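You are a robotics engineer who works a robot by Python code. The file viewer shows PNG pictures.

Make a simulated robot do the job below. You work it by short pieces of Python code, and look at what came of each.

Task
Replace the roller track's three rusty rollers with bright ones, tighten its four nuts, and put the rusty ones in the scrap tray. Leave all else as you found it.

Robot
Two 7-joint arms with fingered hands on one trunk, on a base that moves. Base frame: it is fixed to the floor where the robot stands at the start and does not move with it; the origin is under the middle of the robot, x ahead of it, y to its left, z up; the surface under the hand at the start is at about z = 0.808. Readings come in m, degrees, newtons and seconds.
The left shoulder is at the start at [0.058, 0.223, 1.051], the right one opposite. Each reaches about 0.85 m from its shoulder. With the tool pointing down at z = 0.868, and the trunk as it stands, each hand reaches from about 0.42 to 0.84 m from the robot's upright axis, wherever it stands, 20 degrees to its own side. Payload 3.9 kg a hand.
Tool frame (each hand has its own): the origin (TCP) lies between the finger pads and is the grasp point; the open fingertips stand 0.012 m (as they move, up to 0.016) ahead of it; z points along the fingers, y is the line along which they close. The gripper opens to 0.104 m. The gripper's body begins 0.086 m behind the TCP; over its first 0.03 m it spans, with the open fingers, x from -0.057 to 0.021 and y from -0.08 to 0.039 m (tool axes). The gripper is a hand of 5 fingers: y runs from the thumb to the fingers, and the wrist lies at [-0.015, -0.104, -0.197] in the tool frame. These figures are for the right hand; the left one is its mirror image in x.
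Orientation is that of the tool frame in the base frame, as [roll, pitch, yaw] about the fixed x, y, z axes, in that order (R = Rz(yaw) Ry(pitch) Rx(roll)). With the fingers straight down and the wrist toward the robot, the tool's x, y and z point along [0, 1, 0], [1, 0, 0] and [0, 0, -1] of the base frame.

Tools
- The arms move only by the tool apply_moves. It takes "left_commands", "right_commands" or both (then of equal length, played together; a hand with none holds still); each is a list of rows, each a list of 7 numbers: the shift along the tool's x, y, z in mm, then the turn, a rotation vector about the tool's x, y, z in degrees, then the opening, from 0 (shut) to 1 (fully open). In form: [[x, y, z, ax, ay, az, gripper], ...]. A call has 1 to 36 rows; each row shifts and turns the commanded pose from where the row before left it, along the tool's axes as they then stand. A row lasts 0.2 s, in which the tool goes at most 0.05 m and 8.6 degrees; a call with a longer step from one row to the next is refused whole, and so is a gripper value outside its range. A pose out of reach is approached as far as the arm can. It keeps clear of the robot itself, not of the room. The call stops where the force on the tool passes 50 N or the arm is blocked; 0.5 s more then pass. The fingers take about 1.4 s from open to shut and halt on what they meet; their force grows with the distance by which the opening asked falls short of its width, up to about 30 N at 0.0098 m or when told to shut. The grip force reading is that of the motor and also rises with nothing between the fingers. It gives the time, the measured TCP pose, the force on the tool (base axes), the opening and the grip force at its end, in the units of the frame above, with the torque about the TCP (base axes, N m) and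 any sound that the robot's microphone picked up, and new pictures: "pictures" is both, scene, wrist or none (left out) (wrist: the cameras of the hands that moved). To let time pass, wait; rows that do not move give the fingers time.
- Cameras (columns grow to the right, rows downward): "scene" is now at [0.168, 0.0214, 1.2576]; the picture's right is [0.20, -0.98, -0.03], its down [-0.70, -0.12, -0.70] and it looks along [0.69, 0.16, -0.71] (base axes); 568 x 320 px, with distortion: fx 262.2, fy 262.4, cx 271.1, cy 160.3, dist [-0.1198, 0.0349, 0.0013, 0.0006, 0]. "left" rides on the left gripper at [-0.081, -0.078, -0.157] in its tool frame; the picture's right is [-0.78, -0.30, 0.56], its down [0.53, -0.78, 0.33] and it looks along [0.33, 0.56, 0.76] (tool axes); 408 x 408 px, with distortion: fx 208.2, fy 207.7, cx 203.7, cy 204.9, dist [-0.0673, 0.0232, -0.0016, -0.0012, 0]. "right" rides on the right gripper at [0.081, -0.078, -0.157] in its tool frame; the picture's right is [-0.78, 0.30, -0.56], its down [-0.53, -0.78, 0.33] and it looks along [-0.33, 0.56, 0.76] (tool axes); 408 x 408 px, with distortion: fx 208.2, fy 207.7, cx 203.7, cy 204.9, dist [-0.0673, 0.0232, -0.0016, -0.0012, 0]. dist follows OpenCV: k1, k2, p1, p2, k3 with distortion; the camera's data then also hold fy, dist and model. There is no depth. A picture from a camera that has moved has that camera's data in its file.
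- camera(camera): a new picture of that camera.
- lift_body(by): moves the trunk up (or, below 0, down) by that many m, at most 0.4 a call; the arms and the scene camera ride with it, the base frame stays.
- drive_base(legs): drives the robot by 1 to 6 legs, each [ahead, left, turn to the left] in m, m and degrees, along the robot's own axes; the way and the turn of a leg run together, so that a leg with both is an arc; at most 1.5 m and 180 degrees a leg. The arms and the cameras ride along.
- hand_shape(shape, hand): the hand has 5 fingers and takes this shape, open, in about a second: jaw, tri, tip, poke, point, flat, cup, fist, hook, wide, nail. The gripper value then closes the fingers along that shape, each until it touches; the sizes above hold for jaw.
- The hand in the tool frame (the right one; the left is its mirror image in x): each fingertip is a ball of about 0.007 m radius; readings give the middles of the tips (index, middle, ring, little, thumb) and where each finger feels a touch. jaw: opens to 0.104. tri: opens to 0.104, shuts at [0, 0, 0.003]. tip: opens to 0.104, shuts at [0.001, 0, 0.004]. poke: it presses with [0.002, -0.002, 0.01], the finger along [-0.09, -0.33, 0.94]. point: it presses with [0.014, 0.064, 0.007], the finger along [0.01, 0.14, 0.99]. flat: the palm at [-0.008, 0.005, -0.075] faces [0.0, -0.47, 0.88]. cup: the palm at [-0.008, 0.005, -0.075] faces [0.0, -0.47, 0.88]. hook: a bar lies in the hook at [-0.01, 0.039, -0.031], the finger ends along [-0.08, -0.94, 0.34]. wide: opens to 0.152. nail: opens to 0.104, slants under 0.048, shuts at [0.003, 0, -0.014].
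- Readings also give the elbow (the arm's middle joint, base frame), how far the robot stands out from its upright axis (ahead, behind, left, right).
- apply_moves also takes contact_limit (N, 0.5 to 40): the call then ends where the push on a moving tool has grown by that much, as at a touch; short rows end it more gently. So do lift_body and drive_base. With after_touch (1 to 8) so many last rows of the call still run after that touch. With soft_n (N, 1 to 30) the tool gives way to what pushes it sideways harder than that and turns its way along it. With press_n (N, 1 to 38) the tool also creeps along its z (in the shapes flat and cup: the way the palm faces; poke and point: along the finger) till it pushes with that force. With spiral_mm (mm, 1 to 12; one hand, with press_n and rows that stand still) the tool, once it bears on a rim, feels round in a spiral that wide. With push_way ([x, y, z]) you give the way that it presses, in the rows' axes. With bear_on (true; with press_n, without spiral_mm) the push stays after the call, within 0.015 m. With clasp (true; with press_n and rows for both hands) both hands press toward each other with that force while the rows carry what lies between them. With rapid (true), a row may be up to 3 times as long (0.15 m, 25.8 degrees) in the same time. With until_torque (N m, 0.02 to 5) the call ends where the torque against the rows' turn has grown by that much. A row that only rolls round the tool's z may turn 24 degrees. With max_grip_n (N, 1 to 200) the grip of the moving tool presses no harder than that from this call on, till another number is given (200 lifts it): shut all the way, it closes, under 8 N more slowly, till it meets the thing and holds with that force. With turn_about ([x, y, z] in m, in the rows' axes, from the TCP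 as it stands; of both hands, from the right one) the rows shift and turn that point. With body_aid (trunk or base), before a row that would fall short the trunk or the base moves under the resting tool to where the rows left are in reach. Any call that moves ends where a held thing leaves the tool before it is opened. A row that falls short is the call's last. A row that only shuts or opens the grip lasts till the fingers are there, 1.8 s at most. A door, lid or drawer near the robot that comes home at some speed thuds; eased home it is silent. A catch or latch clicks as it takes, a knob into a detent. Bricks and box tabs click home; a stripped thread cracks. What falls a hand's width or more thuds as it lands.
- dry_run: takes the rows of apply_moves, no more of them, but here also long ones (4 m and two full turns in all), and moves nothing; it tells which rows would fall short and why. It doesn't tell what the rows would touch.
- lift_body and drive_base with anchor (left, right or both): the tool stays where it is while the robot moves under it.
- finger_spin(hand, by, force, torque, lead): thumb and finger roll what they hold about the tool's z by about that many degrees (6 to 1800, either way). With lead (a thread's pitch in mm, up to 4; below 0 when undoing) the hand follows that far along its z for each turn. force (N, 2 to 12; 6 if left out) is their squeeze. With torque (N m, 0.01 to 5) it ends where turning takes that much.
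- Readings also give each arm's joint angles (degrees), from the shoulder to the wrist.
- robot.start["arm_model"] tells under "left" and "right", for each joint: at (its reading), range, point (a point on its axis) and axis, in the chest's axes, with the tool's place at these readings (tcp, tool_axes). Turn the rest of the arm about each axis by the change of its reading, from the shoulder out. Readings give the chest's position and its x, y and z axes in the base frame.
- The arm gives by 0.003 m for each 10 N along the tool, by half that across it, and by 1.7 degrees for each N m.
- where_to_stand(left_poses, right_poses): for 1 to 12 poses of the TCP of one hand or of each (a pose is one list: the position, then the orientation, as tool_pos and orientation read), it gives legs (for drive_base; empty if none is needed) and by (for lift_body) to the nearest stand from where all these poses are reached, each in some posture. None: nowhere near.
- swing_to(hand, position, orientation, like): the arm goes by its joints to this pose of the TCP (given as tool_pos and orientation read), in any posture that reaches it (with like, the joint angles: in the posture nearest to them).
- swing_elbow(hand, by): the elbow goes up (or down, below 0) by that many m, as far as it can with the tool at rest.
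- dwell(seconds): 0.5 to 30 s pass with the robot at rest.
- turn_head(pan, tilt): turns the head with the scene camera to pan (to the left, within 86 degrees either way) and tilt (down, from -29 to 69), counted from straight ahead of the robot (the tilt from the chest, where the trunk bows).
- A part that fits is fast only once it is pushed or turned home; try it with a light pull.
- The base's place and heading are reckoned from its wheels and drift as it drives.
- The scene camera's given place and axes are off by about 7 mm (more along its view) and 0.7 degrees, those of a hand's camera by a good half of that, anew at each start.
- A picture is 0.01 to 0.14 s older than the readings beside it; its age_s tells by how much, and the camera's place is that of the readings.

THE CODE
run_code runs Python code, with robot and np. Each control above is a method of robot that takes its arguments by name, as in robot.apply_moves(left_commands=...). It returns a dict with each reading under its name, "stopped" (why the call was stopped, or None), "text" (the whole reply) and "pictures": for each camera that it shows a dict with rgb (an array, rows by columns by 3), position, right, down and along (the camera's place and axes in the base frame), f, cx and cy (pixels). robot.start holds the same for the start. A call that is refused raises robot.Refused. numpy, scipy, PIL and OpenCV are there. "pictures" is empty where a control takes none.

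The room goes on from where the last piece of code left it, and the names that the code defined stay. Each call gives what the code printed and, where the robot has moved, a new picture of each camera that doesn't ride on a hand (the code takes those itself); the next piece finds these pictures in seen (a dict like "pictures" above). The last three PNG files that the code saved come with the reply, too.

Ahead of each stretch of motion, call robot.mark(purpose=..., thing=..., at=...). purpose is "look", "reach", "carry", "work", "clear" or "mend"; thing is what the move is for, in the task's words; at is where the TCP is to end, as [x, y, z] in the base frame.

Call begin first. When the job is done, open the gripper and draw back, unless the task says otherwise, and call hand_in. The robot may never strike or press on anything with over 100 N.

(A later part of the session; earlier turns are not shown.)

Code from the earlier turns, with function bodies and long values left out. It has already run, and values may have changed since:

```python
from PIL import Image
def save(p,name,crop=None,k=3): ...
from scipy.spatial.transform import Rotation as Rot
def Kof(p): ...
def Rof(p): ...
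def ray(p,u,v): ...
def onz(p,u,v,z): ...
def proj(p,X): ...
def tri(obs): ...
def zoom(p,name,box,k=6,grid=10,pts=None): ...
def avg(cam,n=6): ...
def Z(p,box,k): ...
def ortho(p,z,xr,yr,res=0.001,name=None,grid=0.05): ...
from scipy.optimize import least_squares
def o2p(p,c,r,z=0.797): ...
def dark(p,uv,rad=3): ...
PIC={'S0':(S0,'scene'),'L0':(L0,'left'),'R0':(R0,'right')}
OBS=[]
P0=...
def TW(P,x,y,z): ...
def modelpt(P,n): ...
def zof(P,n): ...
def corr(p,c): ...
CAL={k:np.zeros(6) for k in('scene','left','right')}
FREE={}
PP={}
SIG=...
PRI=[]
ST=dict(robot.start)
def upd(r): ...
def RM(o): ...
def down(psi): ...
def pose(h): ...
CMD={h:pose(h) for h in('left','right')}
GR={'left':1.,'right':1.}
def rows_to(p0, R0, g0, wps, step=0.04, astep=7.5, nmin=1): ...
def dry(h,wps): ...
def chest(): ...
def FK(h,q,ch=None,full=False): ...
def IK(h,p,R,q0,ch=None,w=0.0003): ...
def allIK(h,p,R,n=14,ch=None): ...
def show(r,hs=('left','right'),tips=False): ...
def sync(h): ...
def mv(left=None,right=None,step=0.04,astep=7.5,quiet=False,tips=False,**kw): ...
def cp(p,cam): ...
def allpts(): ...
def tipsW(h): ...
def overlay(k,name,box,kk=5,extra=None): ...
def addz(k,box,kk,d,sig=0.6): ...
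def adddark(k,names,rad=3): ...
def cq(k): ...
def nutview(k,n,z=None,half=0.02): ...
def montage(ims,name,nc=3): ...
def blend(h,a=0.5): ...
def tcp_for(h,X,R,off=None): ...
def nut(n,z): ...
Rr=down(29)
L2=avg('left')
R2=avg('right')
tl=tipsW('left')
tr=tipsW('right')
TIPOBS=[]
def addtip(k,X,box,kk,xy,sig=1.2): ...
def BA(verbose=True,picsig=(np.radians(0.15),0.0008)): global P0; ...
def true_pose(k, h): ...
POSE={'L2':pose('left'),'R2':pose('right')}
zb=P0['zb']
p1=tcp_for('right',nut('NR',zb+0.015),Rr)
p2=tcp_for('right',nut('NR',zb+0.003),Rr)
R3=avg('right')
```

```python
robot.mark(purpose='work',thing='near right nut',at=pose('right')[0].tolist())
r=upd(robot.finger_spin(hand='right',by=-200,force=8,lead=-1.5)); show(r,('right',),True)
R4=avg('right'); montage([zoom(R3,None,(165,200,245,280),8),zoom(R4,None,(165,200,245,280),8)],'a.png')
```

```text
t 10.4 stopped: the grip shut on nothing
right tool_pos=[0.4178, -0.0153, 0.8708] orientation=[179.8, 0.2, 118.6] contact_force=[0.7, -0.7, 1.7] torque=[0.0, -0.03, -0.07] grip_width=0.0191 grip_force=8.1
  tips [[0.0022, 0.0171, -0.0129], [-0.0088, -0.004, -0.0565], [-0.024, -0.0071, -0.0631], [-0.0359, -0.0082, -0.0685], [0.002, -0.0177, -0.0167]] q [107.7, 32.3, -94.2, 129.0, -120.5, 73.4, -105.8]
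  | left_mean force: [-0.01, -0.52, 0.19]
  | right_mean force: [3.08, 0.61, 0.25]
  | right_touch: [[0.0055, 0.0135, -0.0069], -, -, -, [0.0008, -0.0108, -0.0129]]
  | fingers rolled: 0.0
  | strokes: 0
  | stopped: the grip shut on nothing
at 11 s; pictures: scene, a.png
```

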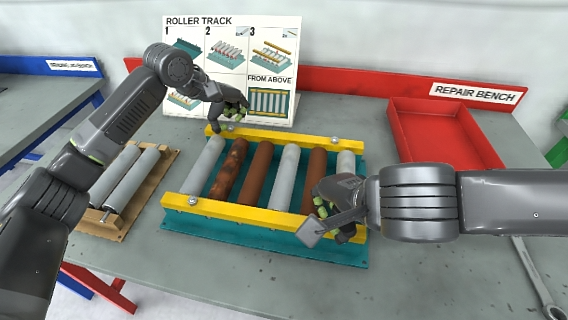

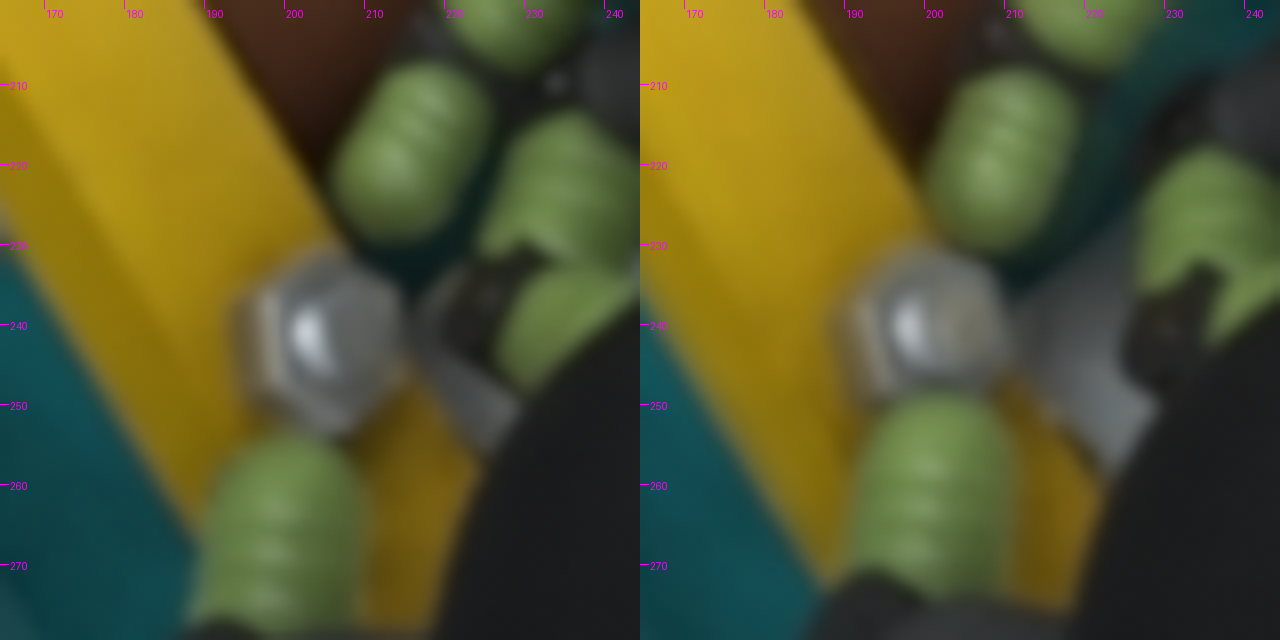

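```python
def locate(k,h,p,names,rad=3):
    pass
a=R3['rgb'].astype(float).mean(2); b=R4['rgb'].astype(float).mean(2)
Image.fromarray(np.stack([a,b,b],-1).astype(np.uint8)).resize((1224,1224),Image.BICUBIC).save('a.png')
for k in('position','right','down','along'): print(k,R2[k],R3[k],R4[k])
S2=avg('scene'); zoom(S2,'b.png',(280,160,400,280),8)
```

```text
position [0.309  0.0192 1.0367] [0.3081 0.0191 1.0267] [0.3122 0.0165 1.0272]
right [ 0.6326 -0.5336  0.5613] [ 0.6296 -0.5381  0.5604] [ 0.626  -0.5427  0.5601]
down [-0.4196 -0.8453 -0.3308] [-0.424  -0.8424 -0.3326] [-0.4293 -0.8394 -0.3335]
along [ 0.6509 -0.0262 -0.7586] [ 0.6512 -0.0282 -0.7584] [ 0.651  -0.0317 -0.7584]
at 11 s; pictures: a.png, b.png
```

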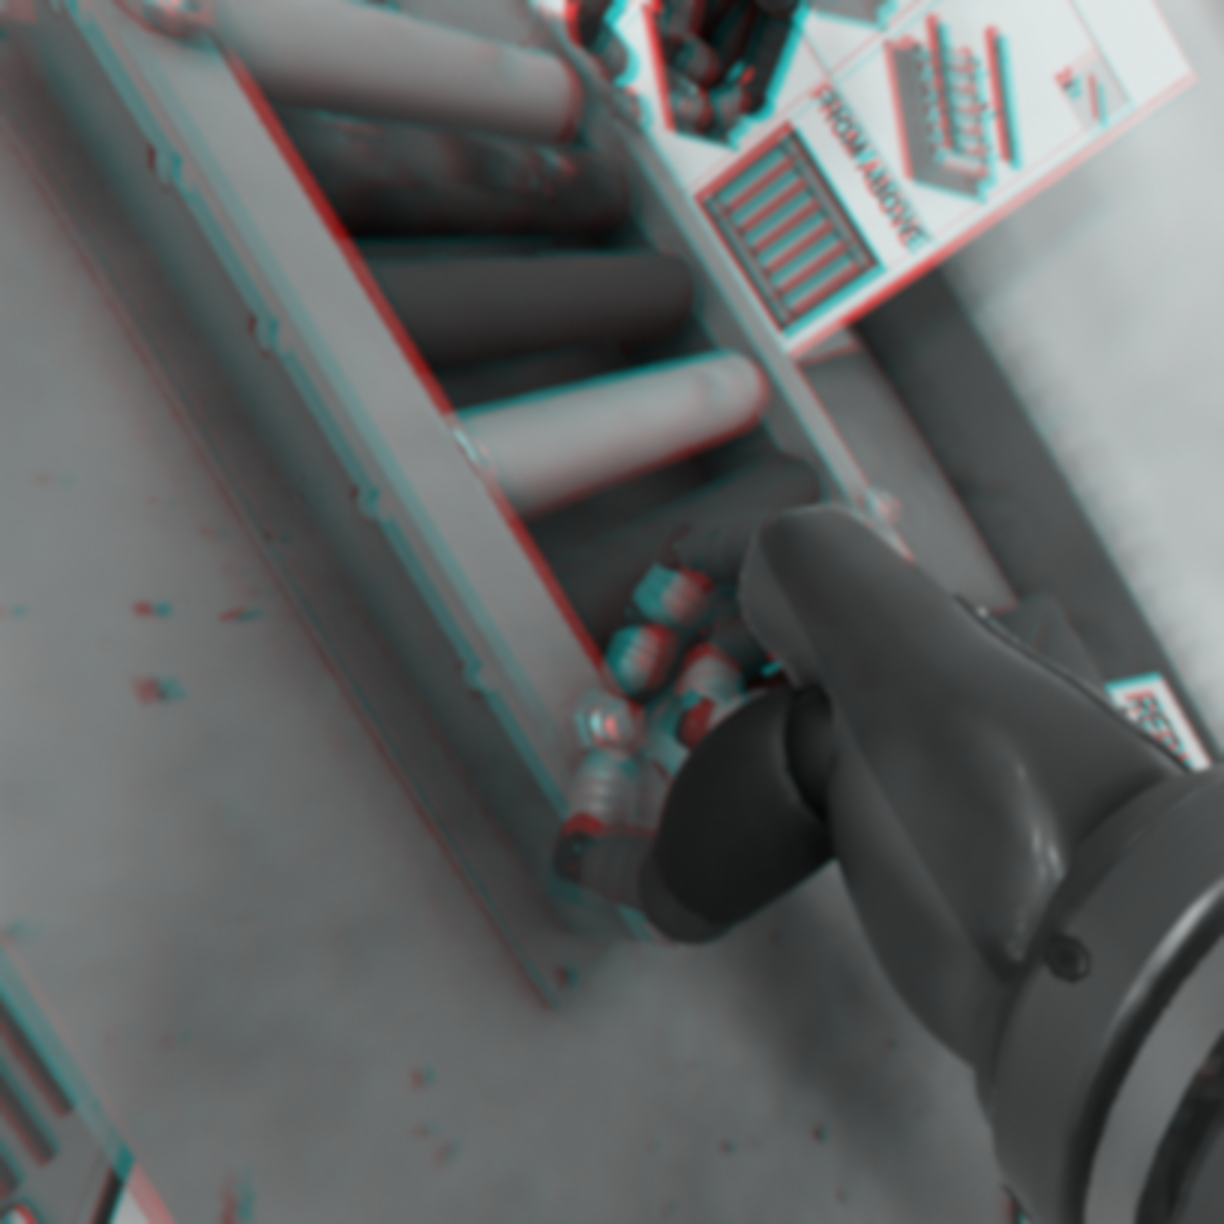

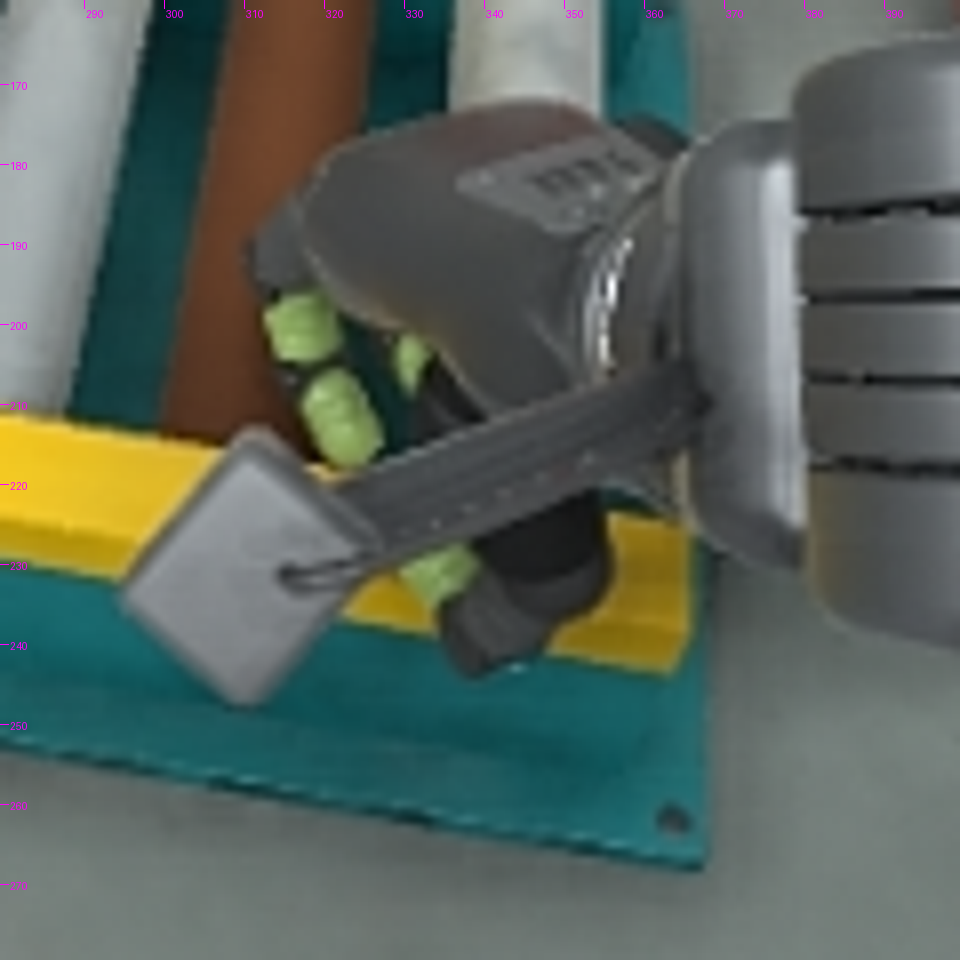

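```python
r=upd(robot.dwell(seconds=0.5)); show(r,('right',),True)
R5=avg('right'); print(R5['position'],R5['along'])
p,R=pose('right'); print('cam in tool',R.T@(R5['position']-p), POSE['R2'][1].T@(R2['position']-POSE['R2'][0]))
PIC['R5']=(R5,'right'); tr=tipsW('right')
overlay('R5','a.png',(160,190,260,290),9,{'i':tr[0],'t':tr[4]})
```

```text
t 11.4 stopped: None
right tool_pos=[0.4191, -0.0196, 0.8718] orientation=[179.7, 0.2, 118.5] contact_force=[2.3, -7.2, 2.6] torque=[0.08, -0.08, -0.09] grip_width=0.015 grip_force=29.9
  tips [[0.0029, 0.0146, -0.013], [-0.0087, -0.003, -0.0583], [-0.0252, -0.0045, -0.0646], [-0.0369, -0.0054, -0.0708], [0.0026, -0.0144, -0.015]] q [107.7, 32.7, -94.2, 129.1, -120.4, 73.4, -105.9]
  | left_mean force: [-0.01, -0.27, 0.05]
  | right_mean force: [2.68, -6.17, 1.8]
  | right_touch: [[0.0063, 0.0114, -0.0061], -, -, -, [0.0072, -0.011, -0.0101]]
[0.3098 0.0161 1.0285] [ 0.6529 -0.0281 -0.757 ]
cam in tool [ 0.083  -0.0782 -0.1574] [ 0.0806 -0.0776 -0.1545]
at 15 s; pictures: scene, a.png
```

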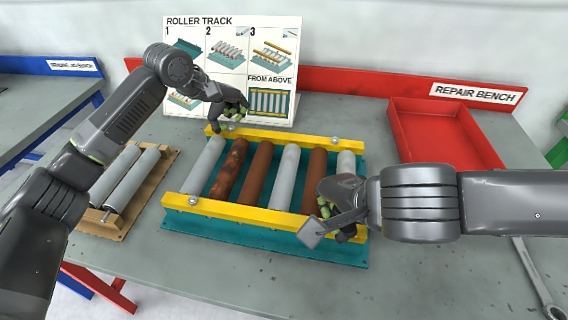

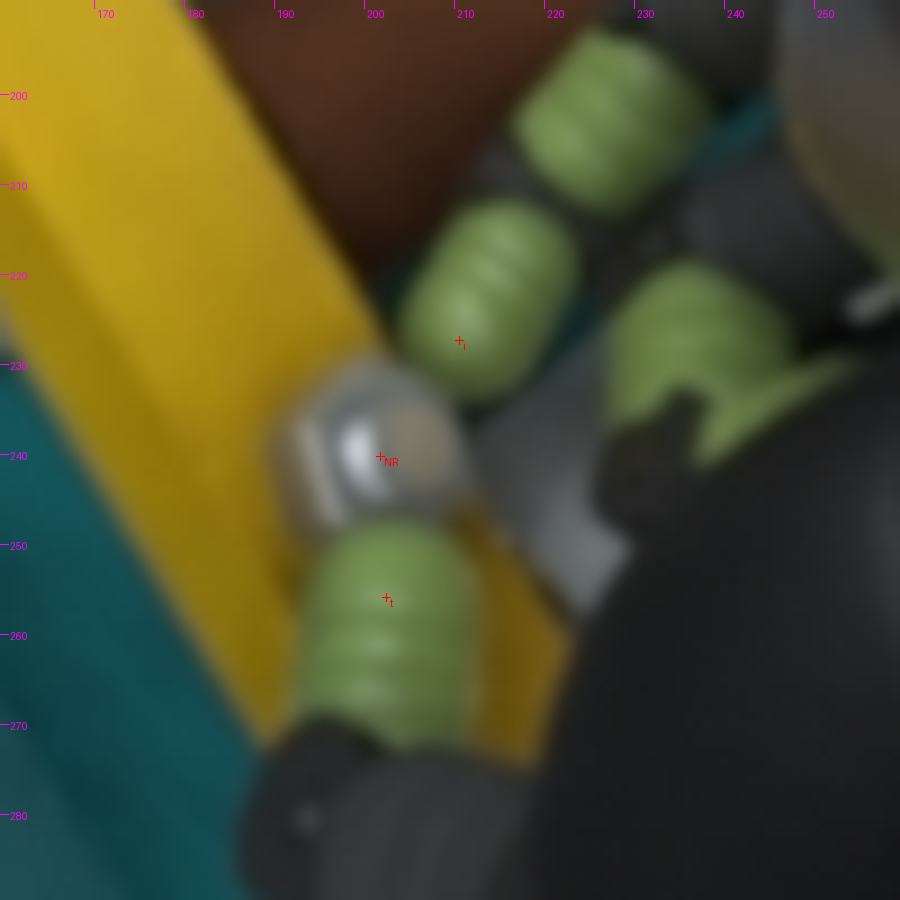

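```python
robot.mark(purpose='mend',thing='near right nut',at=[0.4152,-0.0155,0.873])
GR['right']=0.25
pc=CMD['right'][0]
r=mv(right=[(pc,None,0.25,1),(pc+[0,0,0.002],None,0.25,2)],tips=True,max_grip_n=7)
R6=avg('right'); print(R6['position'])
PIC['R6']=(R6,'right'); tr=tipsW('right')
overlay('R6','a.png',(160,190,260,290),9,{'i':tr[0],'t':tr[4]})
```

```text
t 18.0 stopped: None
right tool_pos=[0.4164, -0.0158, 0.8719] orientation=[179.8, 0.2, 118.5] contact_force=[0.0, -0.3, 0.4] torque=[0.02, 0.0, -0.02] grip_width=0.0263 grip_force=0.0
  tips [[0.0018, 0.0207, -0.0135], [-0.0089, -0.0037, -0.0481], [-0.0251, -0.007, -0.0553], [-0.0357, -0.009, -0.0629], [0.0023, -0.021, -0.0145]] q [107.9, 32.4, -94.0, 129.1, -120.2, 73.6, -105.7]
  | right joints allow a turn about the tool's z of: [320.0, -40.0]
[0.3097 0.0188 1.0307]
at 18 s; pictures: scene, a.png
```

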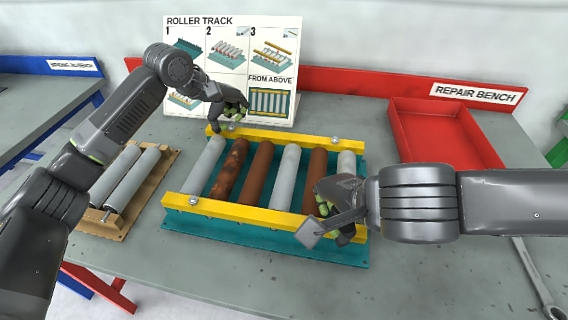

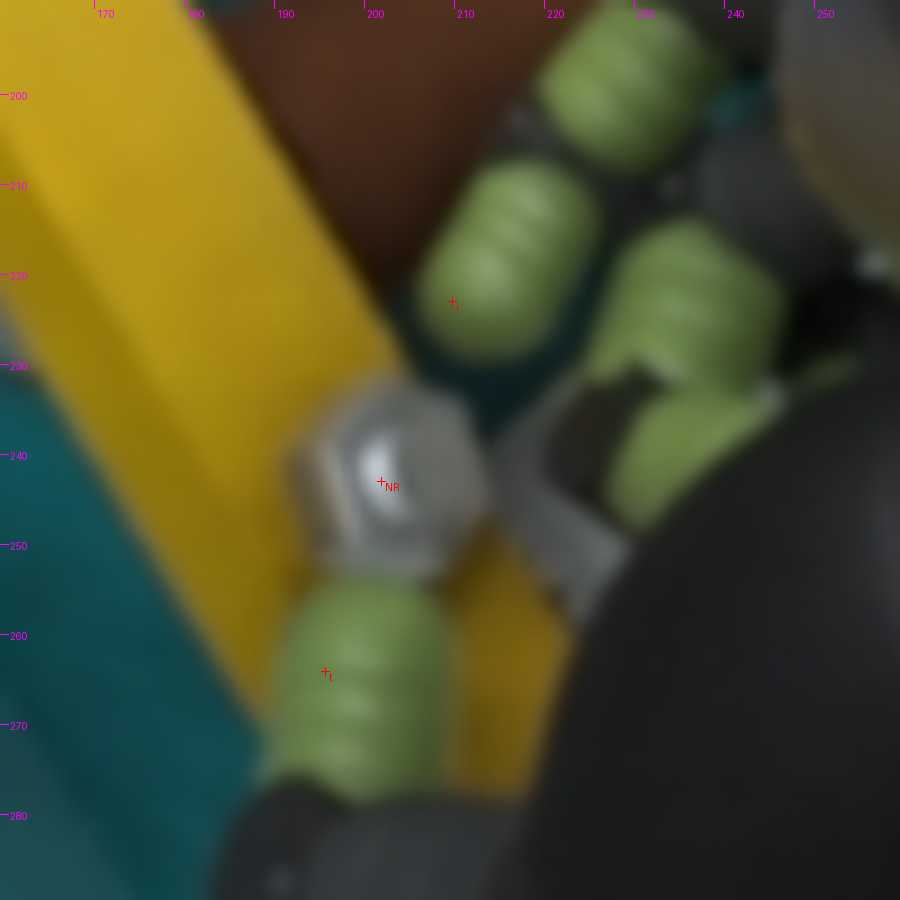

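```python
POSE['R6']=pose('right'); POSE['L0']=(np.array(robot.start['left_tool_pos']),RM(robot.start['left_orientation'])); POSE['R0']=(np.array(robot.start['right_tool_pos']),RM(robot.start['right_orientation']))
POSE['L1']=(np.array([0.6376,0.2282,0.9412]),RM([-180,0,90.1])); POSE['R1']=(np.array([0.4132,-0.0183,0.9401]),RM([-179.8,0.1,90]))
Mx=np.diag([-1,1,1.]); ms=[];ts=[]
for k,(p,R) in POSE.items():
    M=Rof(PIC[k][0])@R; t=R.T@(PIC[k][0]['position']-p)
    if k[0]=='L': M=Mx@M@Mx; t=Mx@t
    ms.append(M);ts.append(t); 
Mn=Rot.from_matrix(np.array(ms)).mean().as_matrix(); print(Mn,np.mean(ts,0),np.std(ts,0),np.degrees([Rot.from_matrix(m@Mn.T).as_rotvec() for m in ms]).std(0))
MOUNT={'right':(np.array([0.081,-0.078,-0.157]),Mn),'left':(np.array([-0.081,-0.078,-0.157]),Mx@Mn@Mx)}
def withpose(p,pos,Rc):
    q=dict(p); q['position']=pos; q['right'],q['down'],q['along']=Rc; return q
def camfrom(p,h,pt,Rt): t,M=MOUNT[h]; return withpose(p,pt+Rt@t,M@Rt.T)
def toolfrom(p,h): t,M=MOUNT[h]; Rt=Rof(corr(p,np.zeros(6))).T@M; return p['position']-Rt@t,Rt
def fuse(p,h,ps):
    a,Ra=toolfrom(p,h); return camfrom(p,h,(a+ps[0])/2,Rot.from_matrix(np.array([Ra,ps[1]])).mean().as_matrix())
for k in POSE: PIC[k]=(fuse(*PIC[k],POSE[k]),PIC[k][1])
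def toolcam(p,h): return corr(camfrom(p,h,np.zeros(3),np.eye(3)),CAL[h])
PIC['Tl']=(camfrom(L2,'left',np.zeros(3),np.eye(3)),'left'); PIC['Tr']=(camfrom(R2,'right',np.zeros(3),np.eye(3)),'right')
TIPOBS.clear()
addtip('Tl',[-0.0018,0.021,-0.0133],(130,170),7,(438,328),1); addtip('Tl',[-0.0019,-0.0221,-0.0151],(130,170),7,(516,605),1)
addtip('Tr',[0.0017,0.0206,-0.0135],(120,170),7,(657,367),1); addtip('Tr',[0.0018,-0.0209,-0.0149],(120,170),7,(570,645),1)
addz('R6',(160,190),9,{'NR':(398,476)},0.5); adddark('R6',['G','H','I','hnr'],4)
PRI.append(lambda P,F:(P['zb']-0.8787)/0.001)
PP.clear(); BA(picsig=(np.radians(0.12),0.0007))
def true_pose(k): return toolfrom(corr(PIC[k][0],PP[k]),PIC[k][1])
for k,h,n in(('L2','left','FL'),('R6','right','NR')):
    p,R=true_pose(k); print(h,p,CMD[h][0],'nut top in tool',R.T@(modelpt(P0,n)-p))
```

```text
[[-0.7756  0.2967 -0.5572]
 [-0.5357 -0.7763  0.3323]
 [-0.334   0.5562  0.761 ]] [ 0.0819 -0.0776 -0.1564] [0.0011 0.0011 0.0014] [0.0639 0.1086 0.0876]
R6 G [ 0.6 -0.6]; R6 H [ 0.6 -0.5]; R6 I [ 0.5 -0.5]; R6 hnr [ 0.8 -0.2]; cost 36.38798916114233 n 323
{'zt': '0.8002±0.0012', 'cx': '0.5263±0.0008', 'cy': '0.1082±0.0006', 'yaw': '-0.0241±0.0024', 'sx': '0.1103±0.0003', 'sy': '0.1243±0.0004', 'zs': '0.8859±0.0009', 'bl': '0.1902±0.0005', 'bw': '0.0130±0.0003', 'zb': '0.8786±0.0009', 'hx': '0.1316±0.0004', 'hy': '0.2020±0.0006', 'zp': '0.8090±0.0011', 'zr': '0.8057±0.0013'}
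scene [0.388  0.0724 0.228 ] [ -2.5134  -7.7578 -12.5109]
left [-0.0396  0.0091  0.1727] [ 1.2099  3.4002 -5.4351]
right [ 0.0991  0.0935 -0.1192] [ 1.3378 -1.1732 -1.5153]
out ('L0', 'nb_l_near') [-0.2483 -1.958 ]
tips [-1.0262 -1.0608  0.505   0.4769  0.211  -0.6558 -0.3613  0.8034]
NL [0.4191 0.2352 0.8859]
NR [ 0.4131 -0.0134  0.8859]
FL [0.6396 0.2298 0.8859]
FR [ 0.6336 -0.0187  0.8859]
left [0.6439 0.2305 0.8829] [0.6442 0.231  0.8827] nut top in tool [-0.0028 -0.0034 -0.003 ]
right [ 0.417  -0.0156  0.8732] [ 0.4158 -0.015   0.873 ] nut top in tool [ 0.0038 -0.0023 -0.0127]
at 18 s; pictures: none, as the robot has not moved
```

```python
p,R=true_pose('R6'); CMD['right']=(p,CMD['right'][1])
pt=tcp_for('right',nut('NR',0.8873),Rr); print(pt)
robot.mark(purpose='reach',thing='near right nut',at=pt.tolist())
r=mv(right=[(pt,None,0.25,1),(pt,None,0.0,1)],tips=True,max_grip_n=7)
R7=avg('right'); zoom(R7,'a.png',(160,190,260,290),9)
```

```text
[ 0.4144 -0.015   0.8728]
t 19.7 stopped: None
right tool_pos=[0.415, -0.0159, 0.8731] orientation=[179.8, 0.2, 118.6] contact_force=[2.0, 0.3, 1.1] torque=[0.02, 0.0, 0.0] grip_width=0.0132 grip_force=6.7
  tips [[0.003, 0.0146, -0.0123], [-0.0089, -0.0037, -0.0532], [-0.0249, -0.0074, -0.0613], [-0.0356, -0.008, -0.0662], [0.0034, -0.0148, -0.016]] q [107.9, 32.2, -94.0, 129.5, -120.4, 73.9, -105.2]
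  | right_touch: [[-0.0005, 0.0082, -0.0088], -, -, -, [0.0037, -0.0086, -0.0127]]
  | right joints allow a turn about the tool's z of: [320.0, -40.0]
at 20 s; pictures: scene, a.png
```

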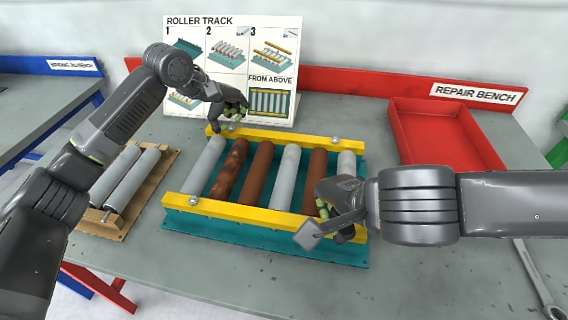

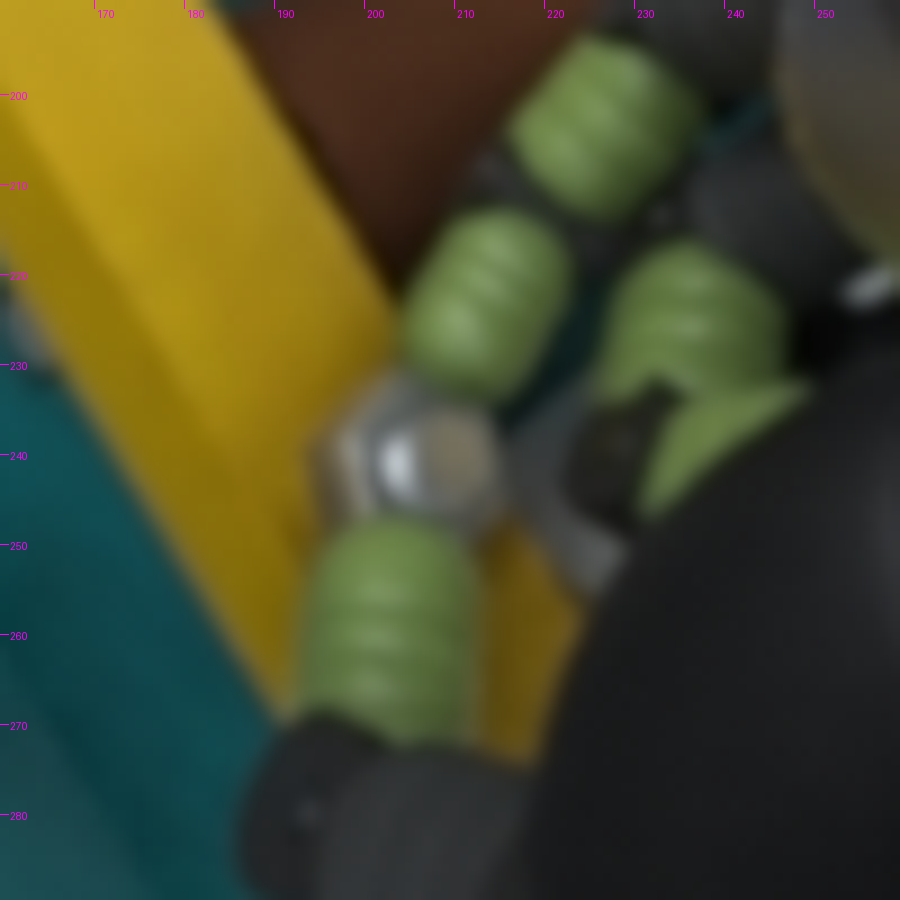

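```python
robot.mark(purpose='work',thing='near right nut',at=pose('right')[0].tolist())
r=upd(robot.finger_spin(hand='right',by=-540,force=6,lead=-1.0)); show(r,('right',),True)
R8=avg('right'); zoom(R8,'a.png',(160,190,260,290),9)
```

```text
t 64.5 stopped: None
right tool_pos=[0.4136, -0.0132, 0.881] orientation=[180.0, 0.9, 118.9] contact_force=[-0.7, -0.7, 0.2] torque=[0.02, 0.03, 0.0] grip_width=0.0215 grip_force=0.0
  tips [[0.0015, 0.0177, -0.0137], [-0.0093, -0.0041, -0.0478], [-0.0246, -0.0068, -0.056], [-0.0365, -0.0076, -0.0622], [0.0025, -0.0186, -0.0142]] q [117.1, 30.5, -101.5, 129.0, -117.0, 68.0, -102.1]
  | left_mean force: [-0.1, 0.13, 0.04]
  | right_mean force: [-0.03, -0.25, 0.36]
  | fingers rolled: -540.0
  | strokes: 4
at 65 s; pictures: scene, a.png
```

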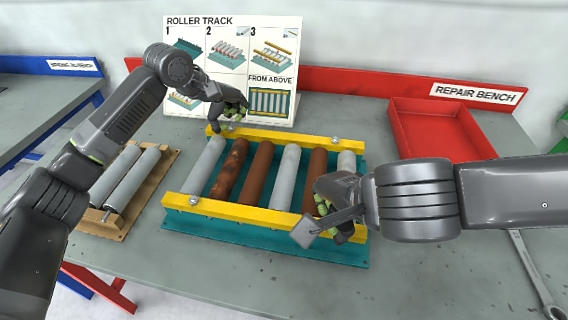

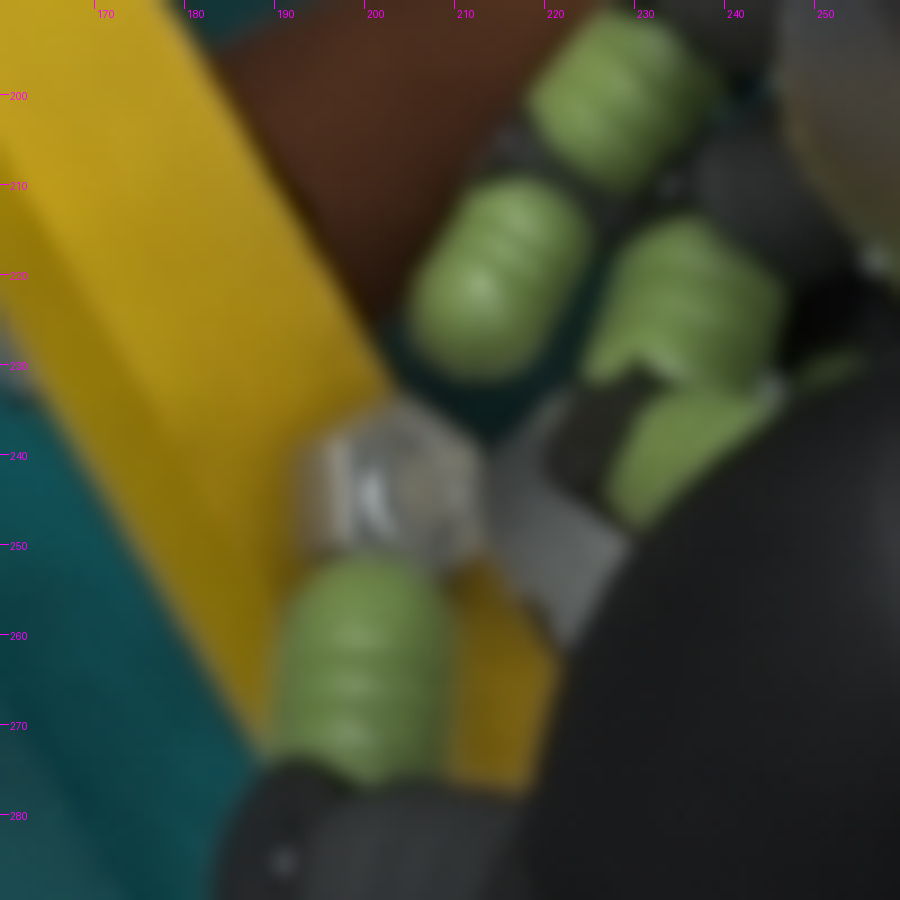

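```python
print(r['text'])
def reg(k,p,h):
    POSE[k]=pose(h); PIC[k]=(fuse(p,h,POSE[k]),h)
def pnp(k,obs):
    # refine this picture's pose from known points [(X,u,v,sig)]
    p,h=PIC[k]; X=np.array([o[0] for o in obs]); U=np.array([o[1:3] for o in obs]); sg=np.array([[o[3]] for o in obs])
    f=lambda e:np.r_[((proj(corr(p,CAL[h]+e),X)-U)/sg).ravel(),e/np.r_[[np.radians(.12)]*3,[.0007]*3]]
    so=least_squares(f,np.zeros(6),x_scale=1e-3,loss='soft_l1'); PP[k]=so.x; return (so.fun[:-6].reshape(-1,2)*sg).round(1).tolist()
def darkobs(k,names,rad=4):
    p,h=PIC[k]; q=cp(p,h); A=allpts(); out=[]
    for n in names:
        a=proj(q,A[n])[0]
        if not(8<a[0]<400 and 8<a[1]<400): continue
        b=dark(p,a,rad)
        if np.linalg.norm(b-a)<3: out.append((A[n],*b,0.35))
    return out
reg('R8',R8,'right'); print(pnp('R8',darkobs('R8',['G','H','I','hnr','hnl'])),true_pose('R8')[0])
q=cq('R8'); zoom(R8,'a.png',(180,222,230,272),16,10,proj(q,[nut('NR',z) for z in(0.8786,0.886,0.888,0.89,0.892)]))
S3=avg('scene'); zoom(S3,'b.png',(290,180,370,250),12)
```

```text
clock: 64.5
left_tool_pos: [0.6432, 0.2307, 0.8836]
left_orientation: [-179.9, -0.2, 59.0]
left_contact_force: [1.0, 0.2, 0.3]
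left_mean force: [-0.1, 0.13, 0.04]
left_torque: [-0.02, 0.02, 0.01]
left_grip_width: 0.0274
left_grip_force: 0.1
left_shape: nail
left_fingertips: [[-0.0022, 0.0215, -0.0137], [0.0098, -0.0039, -0.0477], [0.0252, -0.007, -0.0563], [0.0356, -0.0078, -0.0624], [-0.0019, -0.0221, -0.0151]]
left_joint angles: [78.6, 39.6, -48.4, 80.2, 68.1, -76.3, -1.1]
left_elbow: [0.3092, 0.4208, 0.969]
right_tool_pos: [0.4136, -0.0132, 0.881]
right_orientation: [180.0, 0.9, 118.9]
right_contact_force: [-0.7, -0.7, 0.2]
right_mean force: [-0.03, -0.25, 0.36]
right_torque: [0.02, 0.03, 0.0]
right_grip_width: 0.0215
right_grip_force: 0.0
right_shape: nail
right_fingertips: [[0.0015, 0.0177, -0.0137], [-0.0093, -0.0041, -0.0478], [-0.0246, -0.0068, -0.056], [-0.0365, -0.0076, -0.0622], [0.0025, -0.0186, -0.0142]]
right_joint angles: [117.1, 30.5, -101.5, 129.0, -117.0, 68.0, -102.1]
right_elbow: [0.336, -0.3714, 1.1319]
trunk travel left (down, up): [-0.175, 0.216]
robot x, y, heading: [0.001, -0.0022, -0.1]
stands out: [0.7, 0.423, 0.501, 0.438]
chest position: [0.0193, 0.0002, 1.0569]
chest axes: [[0.9856, -0.0001, -0.1689], [0.0, 1.0, -0.0007], [0.1689, 0.0007, 0.9856]]
head pan, tilt: [11.7, 35.8]
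fingers rolled: -540.0
strokes: 4
[[0.0, 0.0], [0.0, 0.1], [0.1, -0.0], [-0.1, -0.1]] [ 0.4143 -0.0126  0.8806]
at 65 s; pictures: a.png, b.png
```

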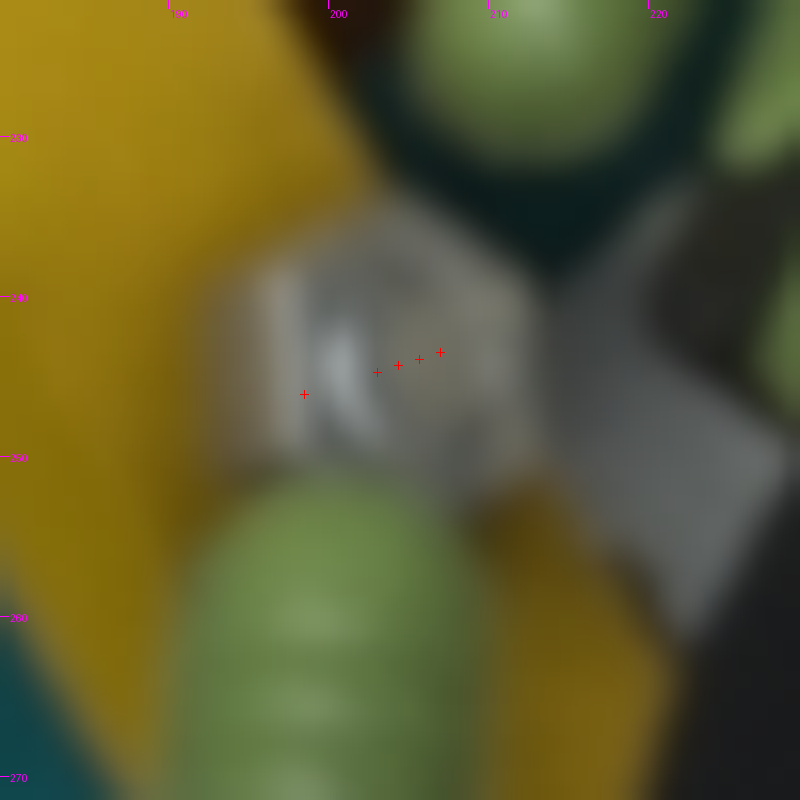

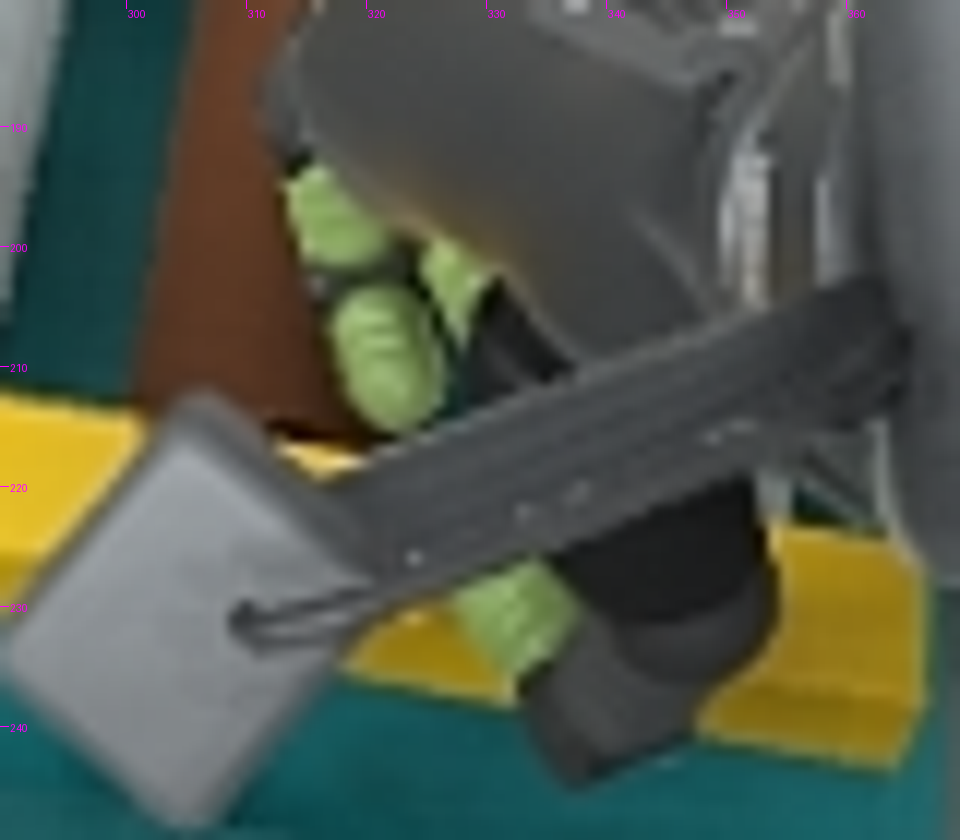

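```python
CMD['right']=true_pose('R8')
p,R=true_pose('L2'); CMD['left']=(p,CMD['left'][1])
PC={'right':np.array([0.003,-0.0001,-0.0143]),'left':np.array([-0.003,-0.0001,-0.0143])}
def roll(d,g,n=None,dz=0):
    n=n or int(np.ceil(abs(d)/20)); return [[0,0,-dz*1000/n,0,0,-d/n,g] for i in range(n)]
for a,b in((-120,150),(-180,180),(-150,180)):
    print('right',a,b,robot.dry_run(right_commands=roll(a,.25)+roll(b,.25))['text'].split('\n')[0])
for a,b in((-60,180),(-60,120)):
    print('left',a,b,robot.dry_run(left_commands=roll(a,.25)+roll(b,.25))['text'].split('\n')[0])
def track(h,p,psis,q=None):
    q=np.array(ST[h+'_joint angles']) if q is None else q
    for s_ in psis:
        q,e,a,el=IK(h,np.array(p),down(s_),q,w=0.0001); print(h,s_,q.round(0),round(e,4),el.round(2))
track('right',(0.414,-0.014,0.875),range(59,-182,-30)); track('left',(0.64,0.23,0.875),range(-91,120,30))
montage([nutview('R8','NR',0.888),nutview('L2','FL',0.886),nutview('L2','FR',0.886)],'a.png')
```

```text
right -120 150 every row is in reach
right -180 180 every row is in reach
right -150 180 every row is in reach
left -60 180 every row is in reach
left -60 120 every row is in reach
right 59 [ 125.   34. -114.  123.  -99.   39. -144.] 0.0 [ 0.31 -0.39  1.16]
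right 29 [ 116.   31. -102.  128. -118.   67. -103.] 0.0 [ 0.34 -0.38  1.13]
right -1 [ 122.   19. -106.  126. -113.   82.  -68.] 0.0 [ 0.35 -0.31  1.17]
right -31 [ 129.    7. -112.  117.  -96.   89.  -42.] 0.0 [ 0.35 -0.24  1.21]
right -61 [ 130.   -1. -114.  105.  -79.   95.  -23.] 0.0 [ 0.34 -0.2   1.21]
right -91 [ 128.   -5. -116.   92.  -64.  101.   -6.] 0.0 [ 0.35 -0.18  1.2 ]
right -121 [ 123.   -4. -116.   82.  -51.  104.   14.] 0.0 [ 0.36 -0.19  1.17]
right -151 [ 118.    1. -113.   76.  -43.  103.   38.] 0.0 [ 0.37 -0.21  1.15]
right -181 [ 113.   10. -106.   79.  -41.   96.   65.] 0.0 [ 0.38 -0.26  1.12]
left -91 [ 95.  27. -69.  37. 109. -93. -80.] 0.0 [0.36 0.35 1.04]
left -61 [ 89.  39. -64.  64.  98. -74. -41.] 0.0 [0.32 0.42 1.01]
left -31 [ 89.  45. -69.  80.  79. -65.   2.] 0.0 [0.3  0.44 1.01]
left -1 [ 93.  44. -77.  88.  60. -71.  44.] 0.0 [0.3  0.44 1.03]
left 29 [104.  38. -92.  87.  57. -83.  80.] 0.0 [0.33 0.41 1.07]
left 59 [ 111.   27. -106.   76.   67.  -93.  107.] 0.0 [0.35 0.35 1.11]
left 89 [ 112.   15. -114.   56.   82. -102.  125.] 0.0 [0.37 0.29 1.11]
left 119 [ 105.    1. -108.   21.   82. -115.  132.] 0.0 [0.38 0.21 1.07]
at 65 s; pictures: scene, a.png
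```

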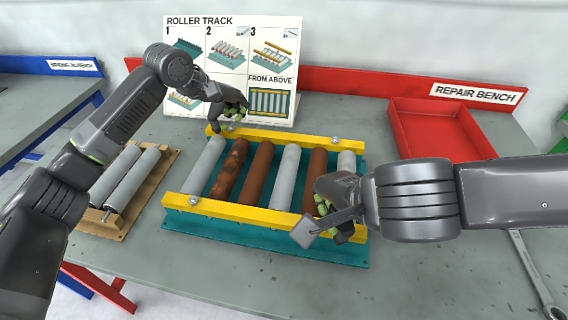

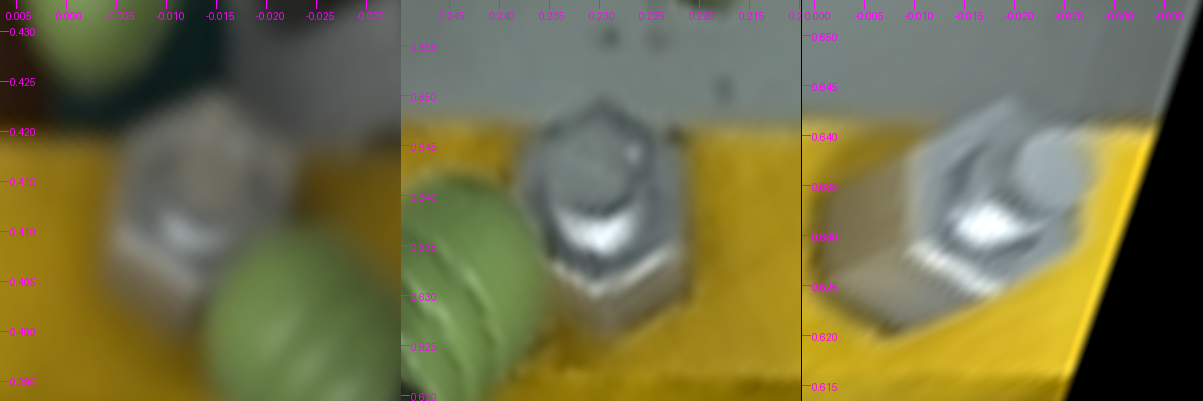

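```python
def psi_of(R): return np.degrees(np.arctan2(R[1,1],R[0,1]))
PSI={h:psi_of(CMD[h][1]) for h in CMD}
def integ(p,R,rows):
    for w in rows: p=p+R@np.array(w[:3])/1000; R=R@Rot.from_rotvec(np.radians(w[3:6])).as_matrix()
    return p,R
def play(rows,quiet=False,tips=False,**kw):
    n=max(len(v) for v in rows.values())
    rows={h:[[float(x) for x in w] for w in v]+[[0,0,0,0,0,0,float(v[-1][6])]]*(n-len(v)) for h,v in rows.items()}
    kw.setdefault('pictures','none')
    r=upd(robot.apply_moves(**{h+'_commands':v for h,v in rows.items()},**kw))
    for h,v in rows.items():
        CMD[h]=integ(*CMD[h],v); GR[h]=v[-1][6]
        if r['stopped'] or 'press_n' in kw or 'soft_n' in kw: sync(h)
    if not quiet: show(r,tuple(rows),tips)
    return r
def arc(h,p,R,g,xy,z0,z1,a,b,n):
    # from pose (p,R) (which should be at psi=a) roll to psi=b about the vertical through xy
    out=[]
    for i in range(1,n+1):
        R1=down(a+(b-a)*i/n); p1=tcp_for(h,[xy[0],xy[1],0],R1); p1[2]=z0+(z1-z0)*i/n
        out.append([*(R.T@(p1-p)*1000),0,0,-(b-a)/n,g]); p,R=p1,R1
    return out,p,R
def still(g,n=1): return [[0,0,0,0,0,0,g]]*n
AX={n:modelpt(P0,n)[:2].copy() for n in('NL','NR','FL','FR')}
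def at(h,n,z,psi):
    R=down(psi); p=tcp_for(h,[*AX[n],0],R); p[2]=z; return p,R
OPEN=0.25
p,R=at('right','NR',0.877,29)
rows=rows_to(*CMD['right'],OPEN,[(p,R,OPEN)])
w,p,R=arc('right',p,R,OPEN,AX['NR'],0.877,0.8732,29,-151,9); rows+=w+still(0)
robot.mark(purpose='work',thing='near right nut',at=p.tolist())
try:
    r=play({'right':rows},tips=True,max_grip_n=8); print(p)
    R9=avg('right'); zoom(R9,'a.png',(160,190,260,290),9)
except robot.Refused as e: print('refused',e)
```

```text
t 68.0 stopped: None
right tool_pos=[0.4108, -0.0107, 0.8733] orientation=[179.8, -0.1, -61.0] contact_force=[-0.9, -0.5, 0.0] torque=[0.03, 0.02, -0.01] grip_width=0.0135 grip_force=7.8
  tips [[0.004, 0.0129, -0.0143], [-0.0095, -0.004, -0.0505], [-0.0246, -0.0067, -0.0581], [-0.0358, -0.0075, -0.0641], [0.0017, -0.0152, -0.0161]] q [117.0, 2.1, -111.2, 77.8, -44.2, 103.4, 40.0]
  | right_touch: [[0.0028, 0.0082, -0.0139], -, -, -, [0.002, -0.009, -0.0162]]
  | right joints allow a turn about the tool's z of: [140.0, -220.0]
[ 0.4116 -0.0108  0.8732]
at 68 s; pictures: scene, a.png
```

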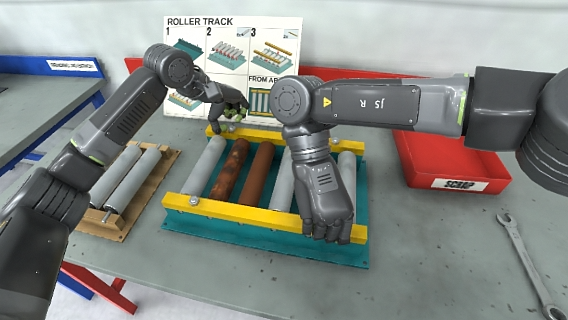

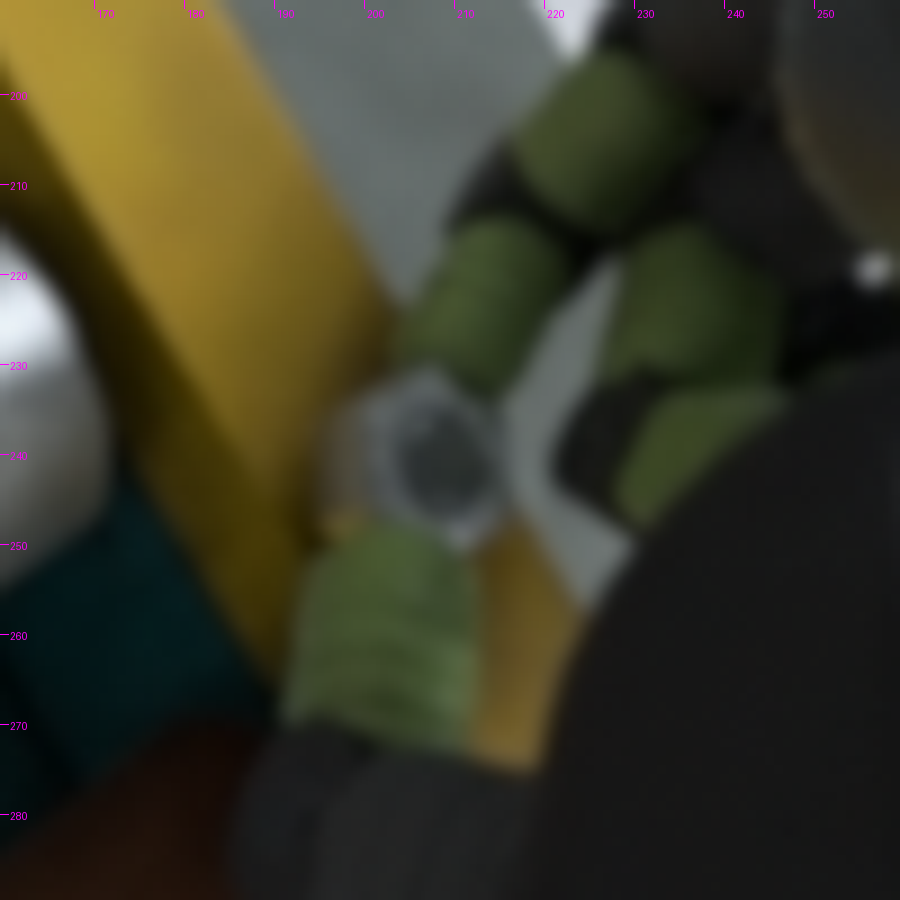

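```python
w,p,R=arc('right',*CMD['right'],0,AX['NR'],0.8732,0.8742,-151,29,9)
rr=w+still(0,3)
p,R=at('left','FL',0.882,-31)
rl=rows_to(*CMD['left'],OPEN,[(p,R,OPEN)])
w,p,R=arc('left',p,R,OPEN,AX['FL'],0.882,0.877,-31,-91,5); rl+=w
w,p,R=arc('left',p,R,OPEN,AX['FL'],0.877,0.873,-91,-91,2); rl+=w
print(robot.dry_run(left_commands=rl+still(OPEN,4),right_commands=rr)['text'].split('\n')[0])
robot.mark(purpose='work',thing='near right and far left nuts',at=p.tolist())
r=play({'right':rr,'left':rl},tips=True,max_grip_n=8)
R10=avg('right');L3=avg('left'); montage([zoom(L3,None,(165,200,245,280),8),zoom(R10,None,(165,200,245,280),8)],'a.png')
reg('L3',L3,'left'); reg('R10',R10,'right'); print(pnp('R10',darkobs('R10',['G','H','I','hnr','hnl'])),true_pose('R10')[0],CMD['right'][0])
overlay('L3','b.png',(0,0,408,408),3)
```

```text
every row is in reach
t 71.1 stopped: None
right tool_pos=[0.4155, -0.0154, 0.8735] orientation=[179.5, 0.3, 119.4] contact_force=[2.8, 0.5, -1.8] torque=[0.0, 0.03, -0.02] grip_width=0.0115 grip_force=8.2
  tips [[0.0032, 0.0131, -0.013], [-0.0088, -0.0033, -0.0586], [-0.0247, -0.004, -0.0657], [-0.0376, -0.0068, -0.0703], [0.0032, -0.0143, -0.0159]] q [125.5, 29.0, -112.4, 129.7, -118.0, 58.3, -97.0]
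left tool_pos=[0.643, 0.2318, 0.8727] orientation=[-179.8, 0.1, -1.1] contact_force=[-0.6, 0.5, -0.4] torque=[0.04, -0.03, 0.01] grip_width=0.0274 grip_force=0.0
  tips [[-0.0022, 0.0215, -0.0137], [0.0098, -0.0039, -0.0477], [0.0252, -0.007, -0.0563], [0.0356, -0.0078, -0.0624], [-0.0027, -0.0207, -0.0146]] q [89.4, 24.1, -48.0, 37.0, 90.5, -98.7, -78.8]
  | left_mean force: [-0.05, -0.07, -0.23]
  | right_mean force: [3.3, 1.3, -1.71]
  | right_touch: [[0.0026, 0.0082, -0.0132], -, -, -, [0.0027, -0.0087, -0.013]]
  | left joints allow a turn about the tool's z of: [10.0, -210.0]
  | right joints allow a turn about the tool's z of: [320.0, -40.0]
[[0.0, -0.0], [0.0, 0.1], [-0.0, -0.0], [-0.0, -0.0]] [ 0.415  -0.0155  0.8739] [ 0.4147 -0.016   0.8742]
at 71 s; pictures: scene, a.png, b.png
```

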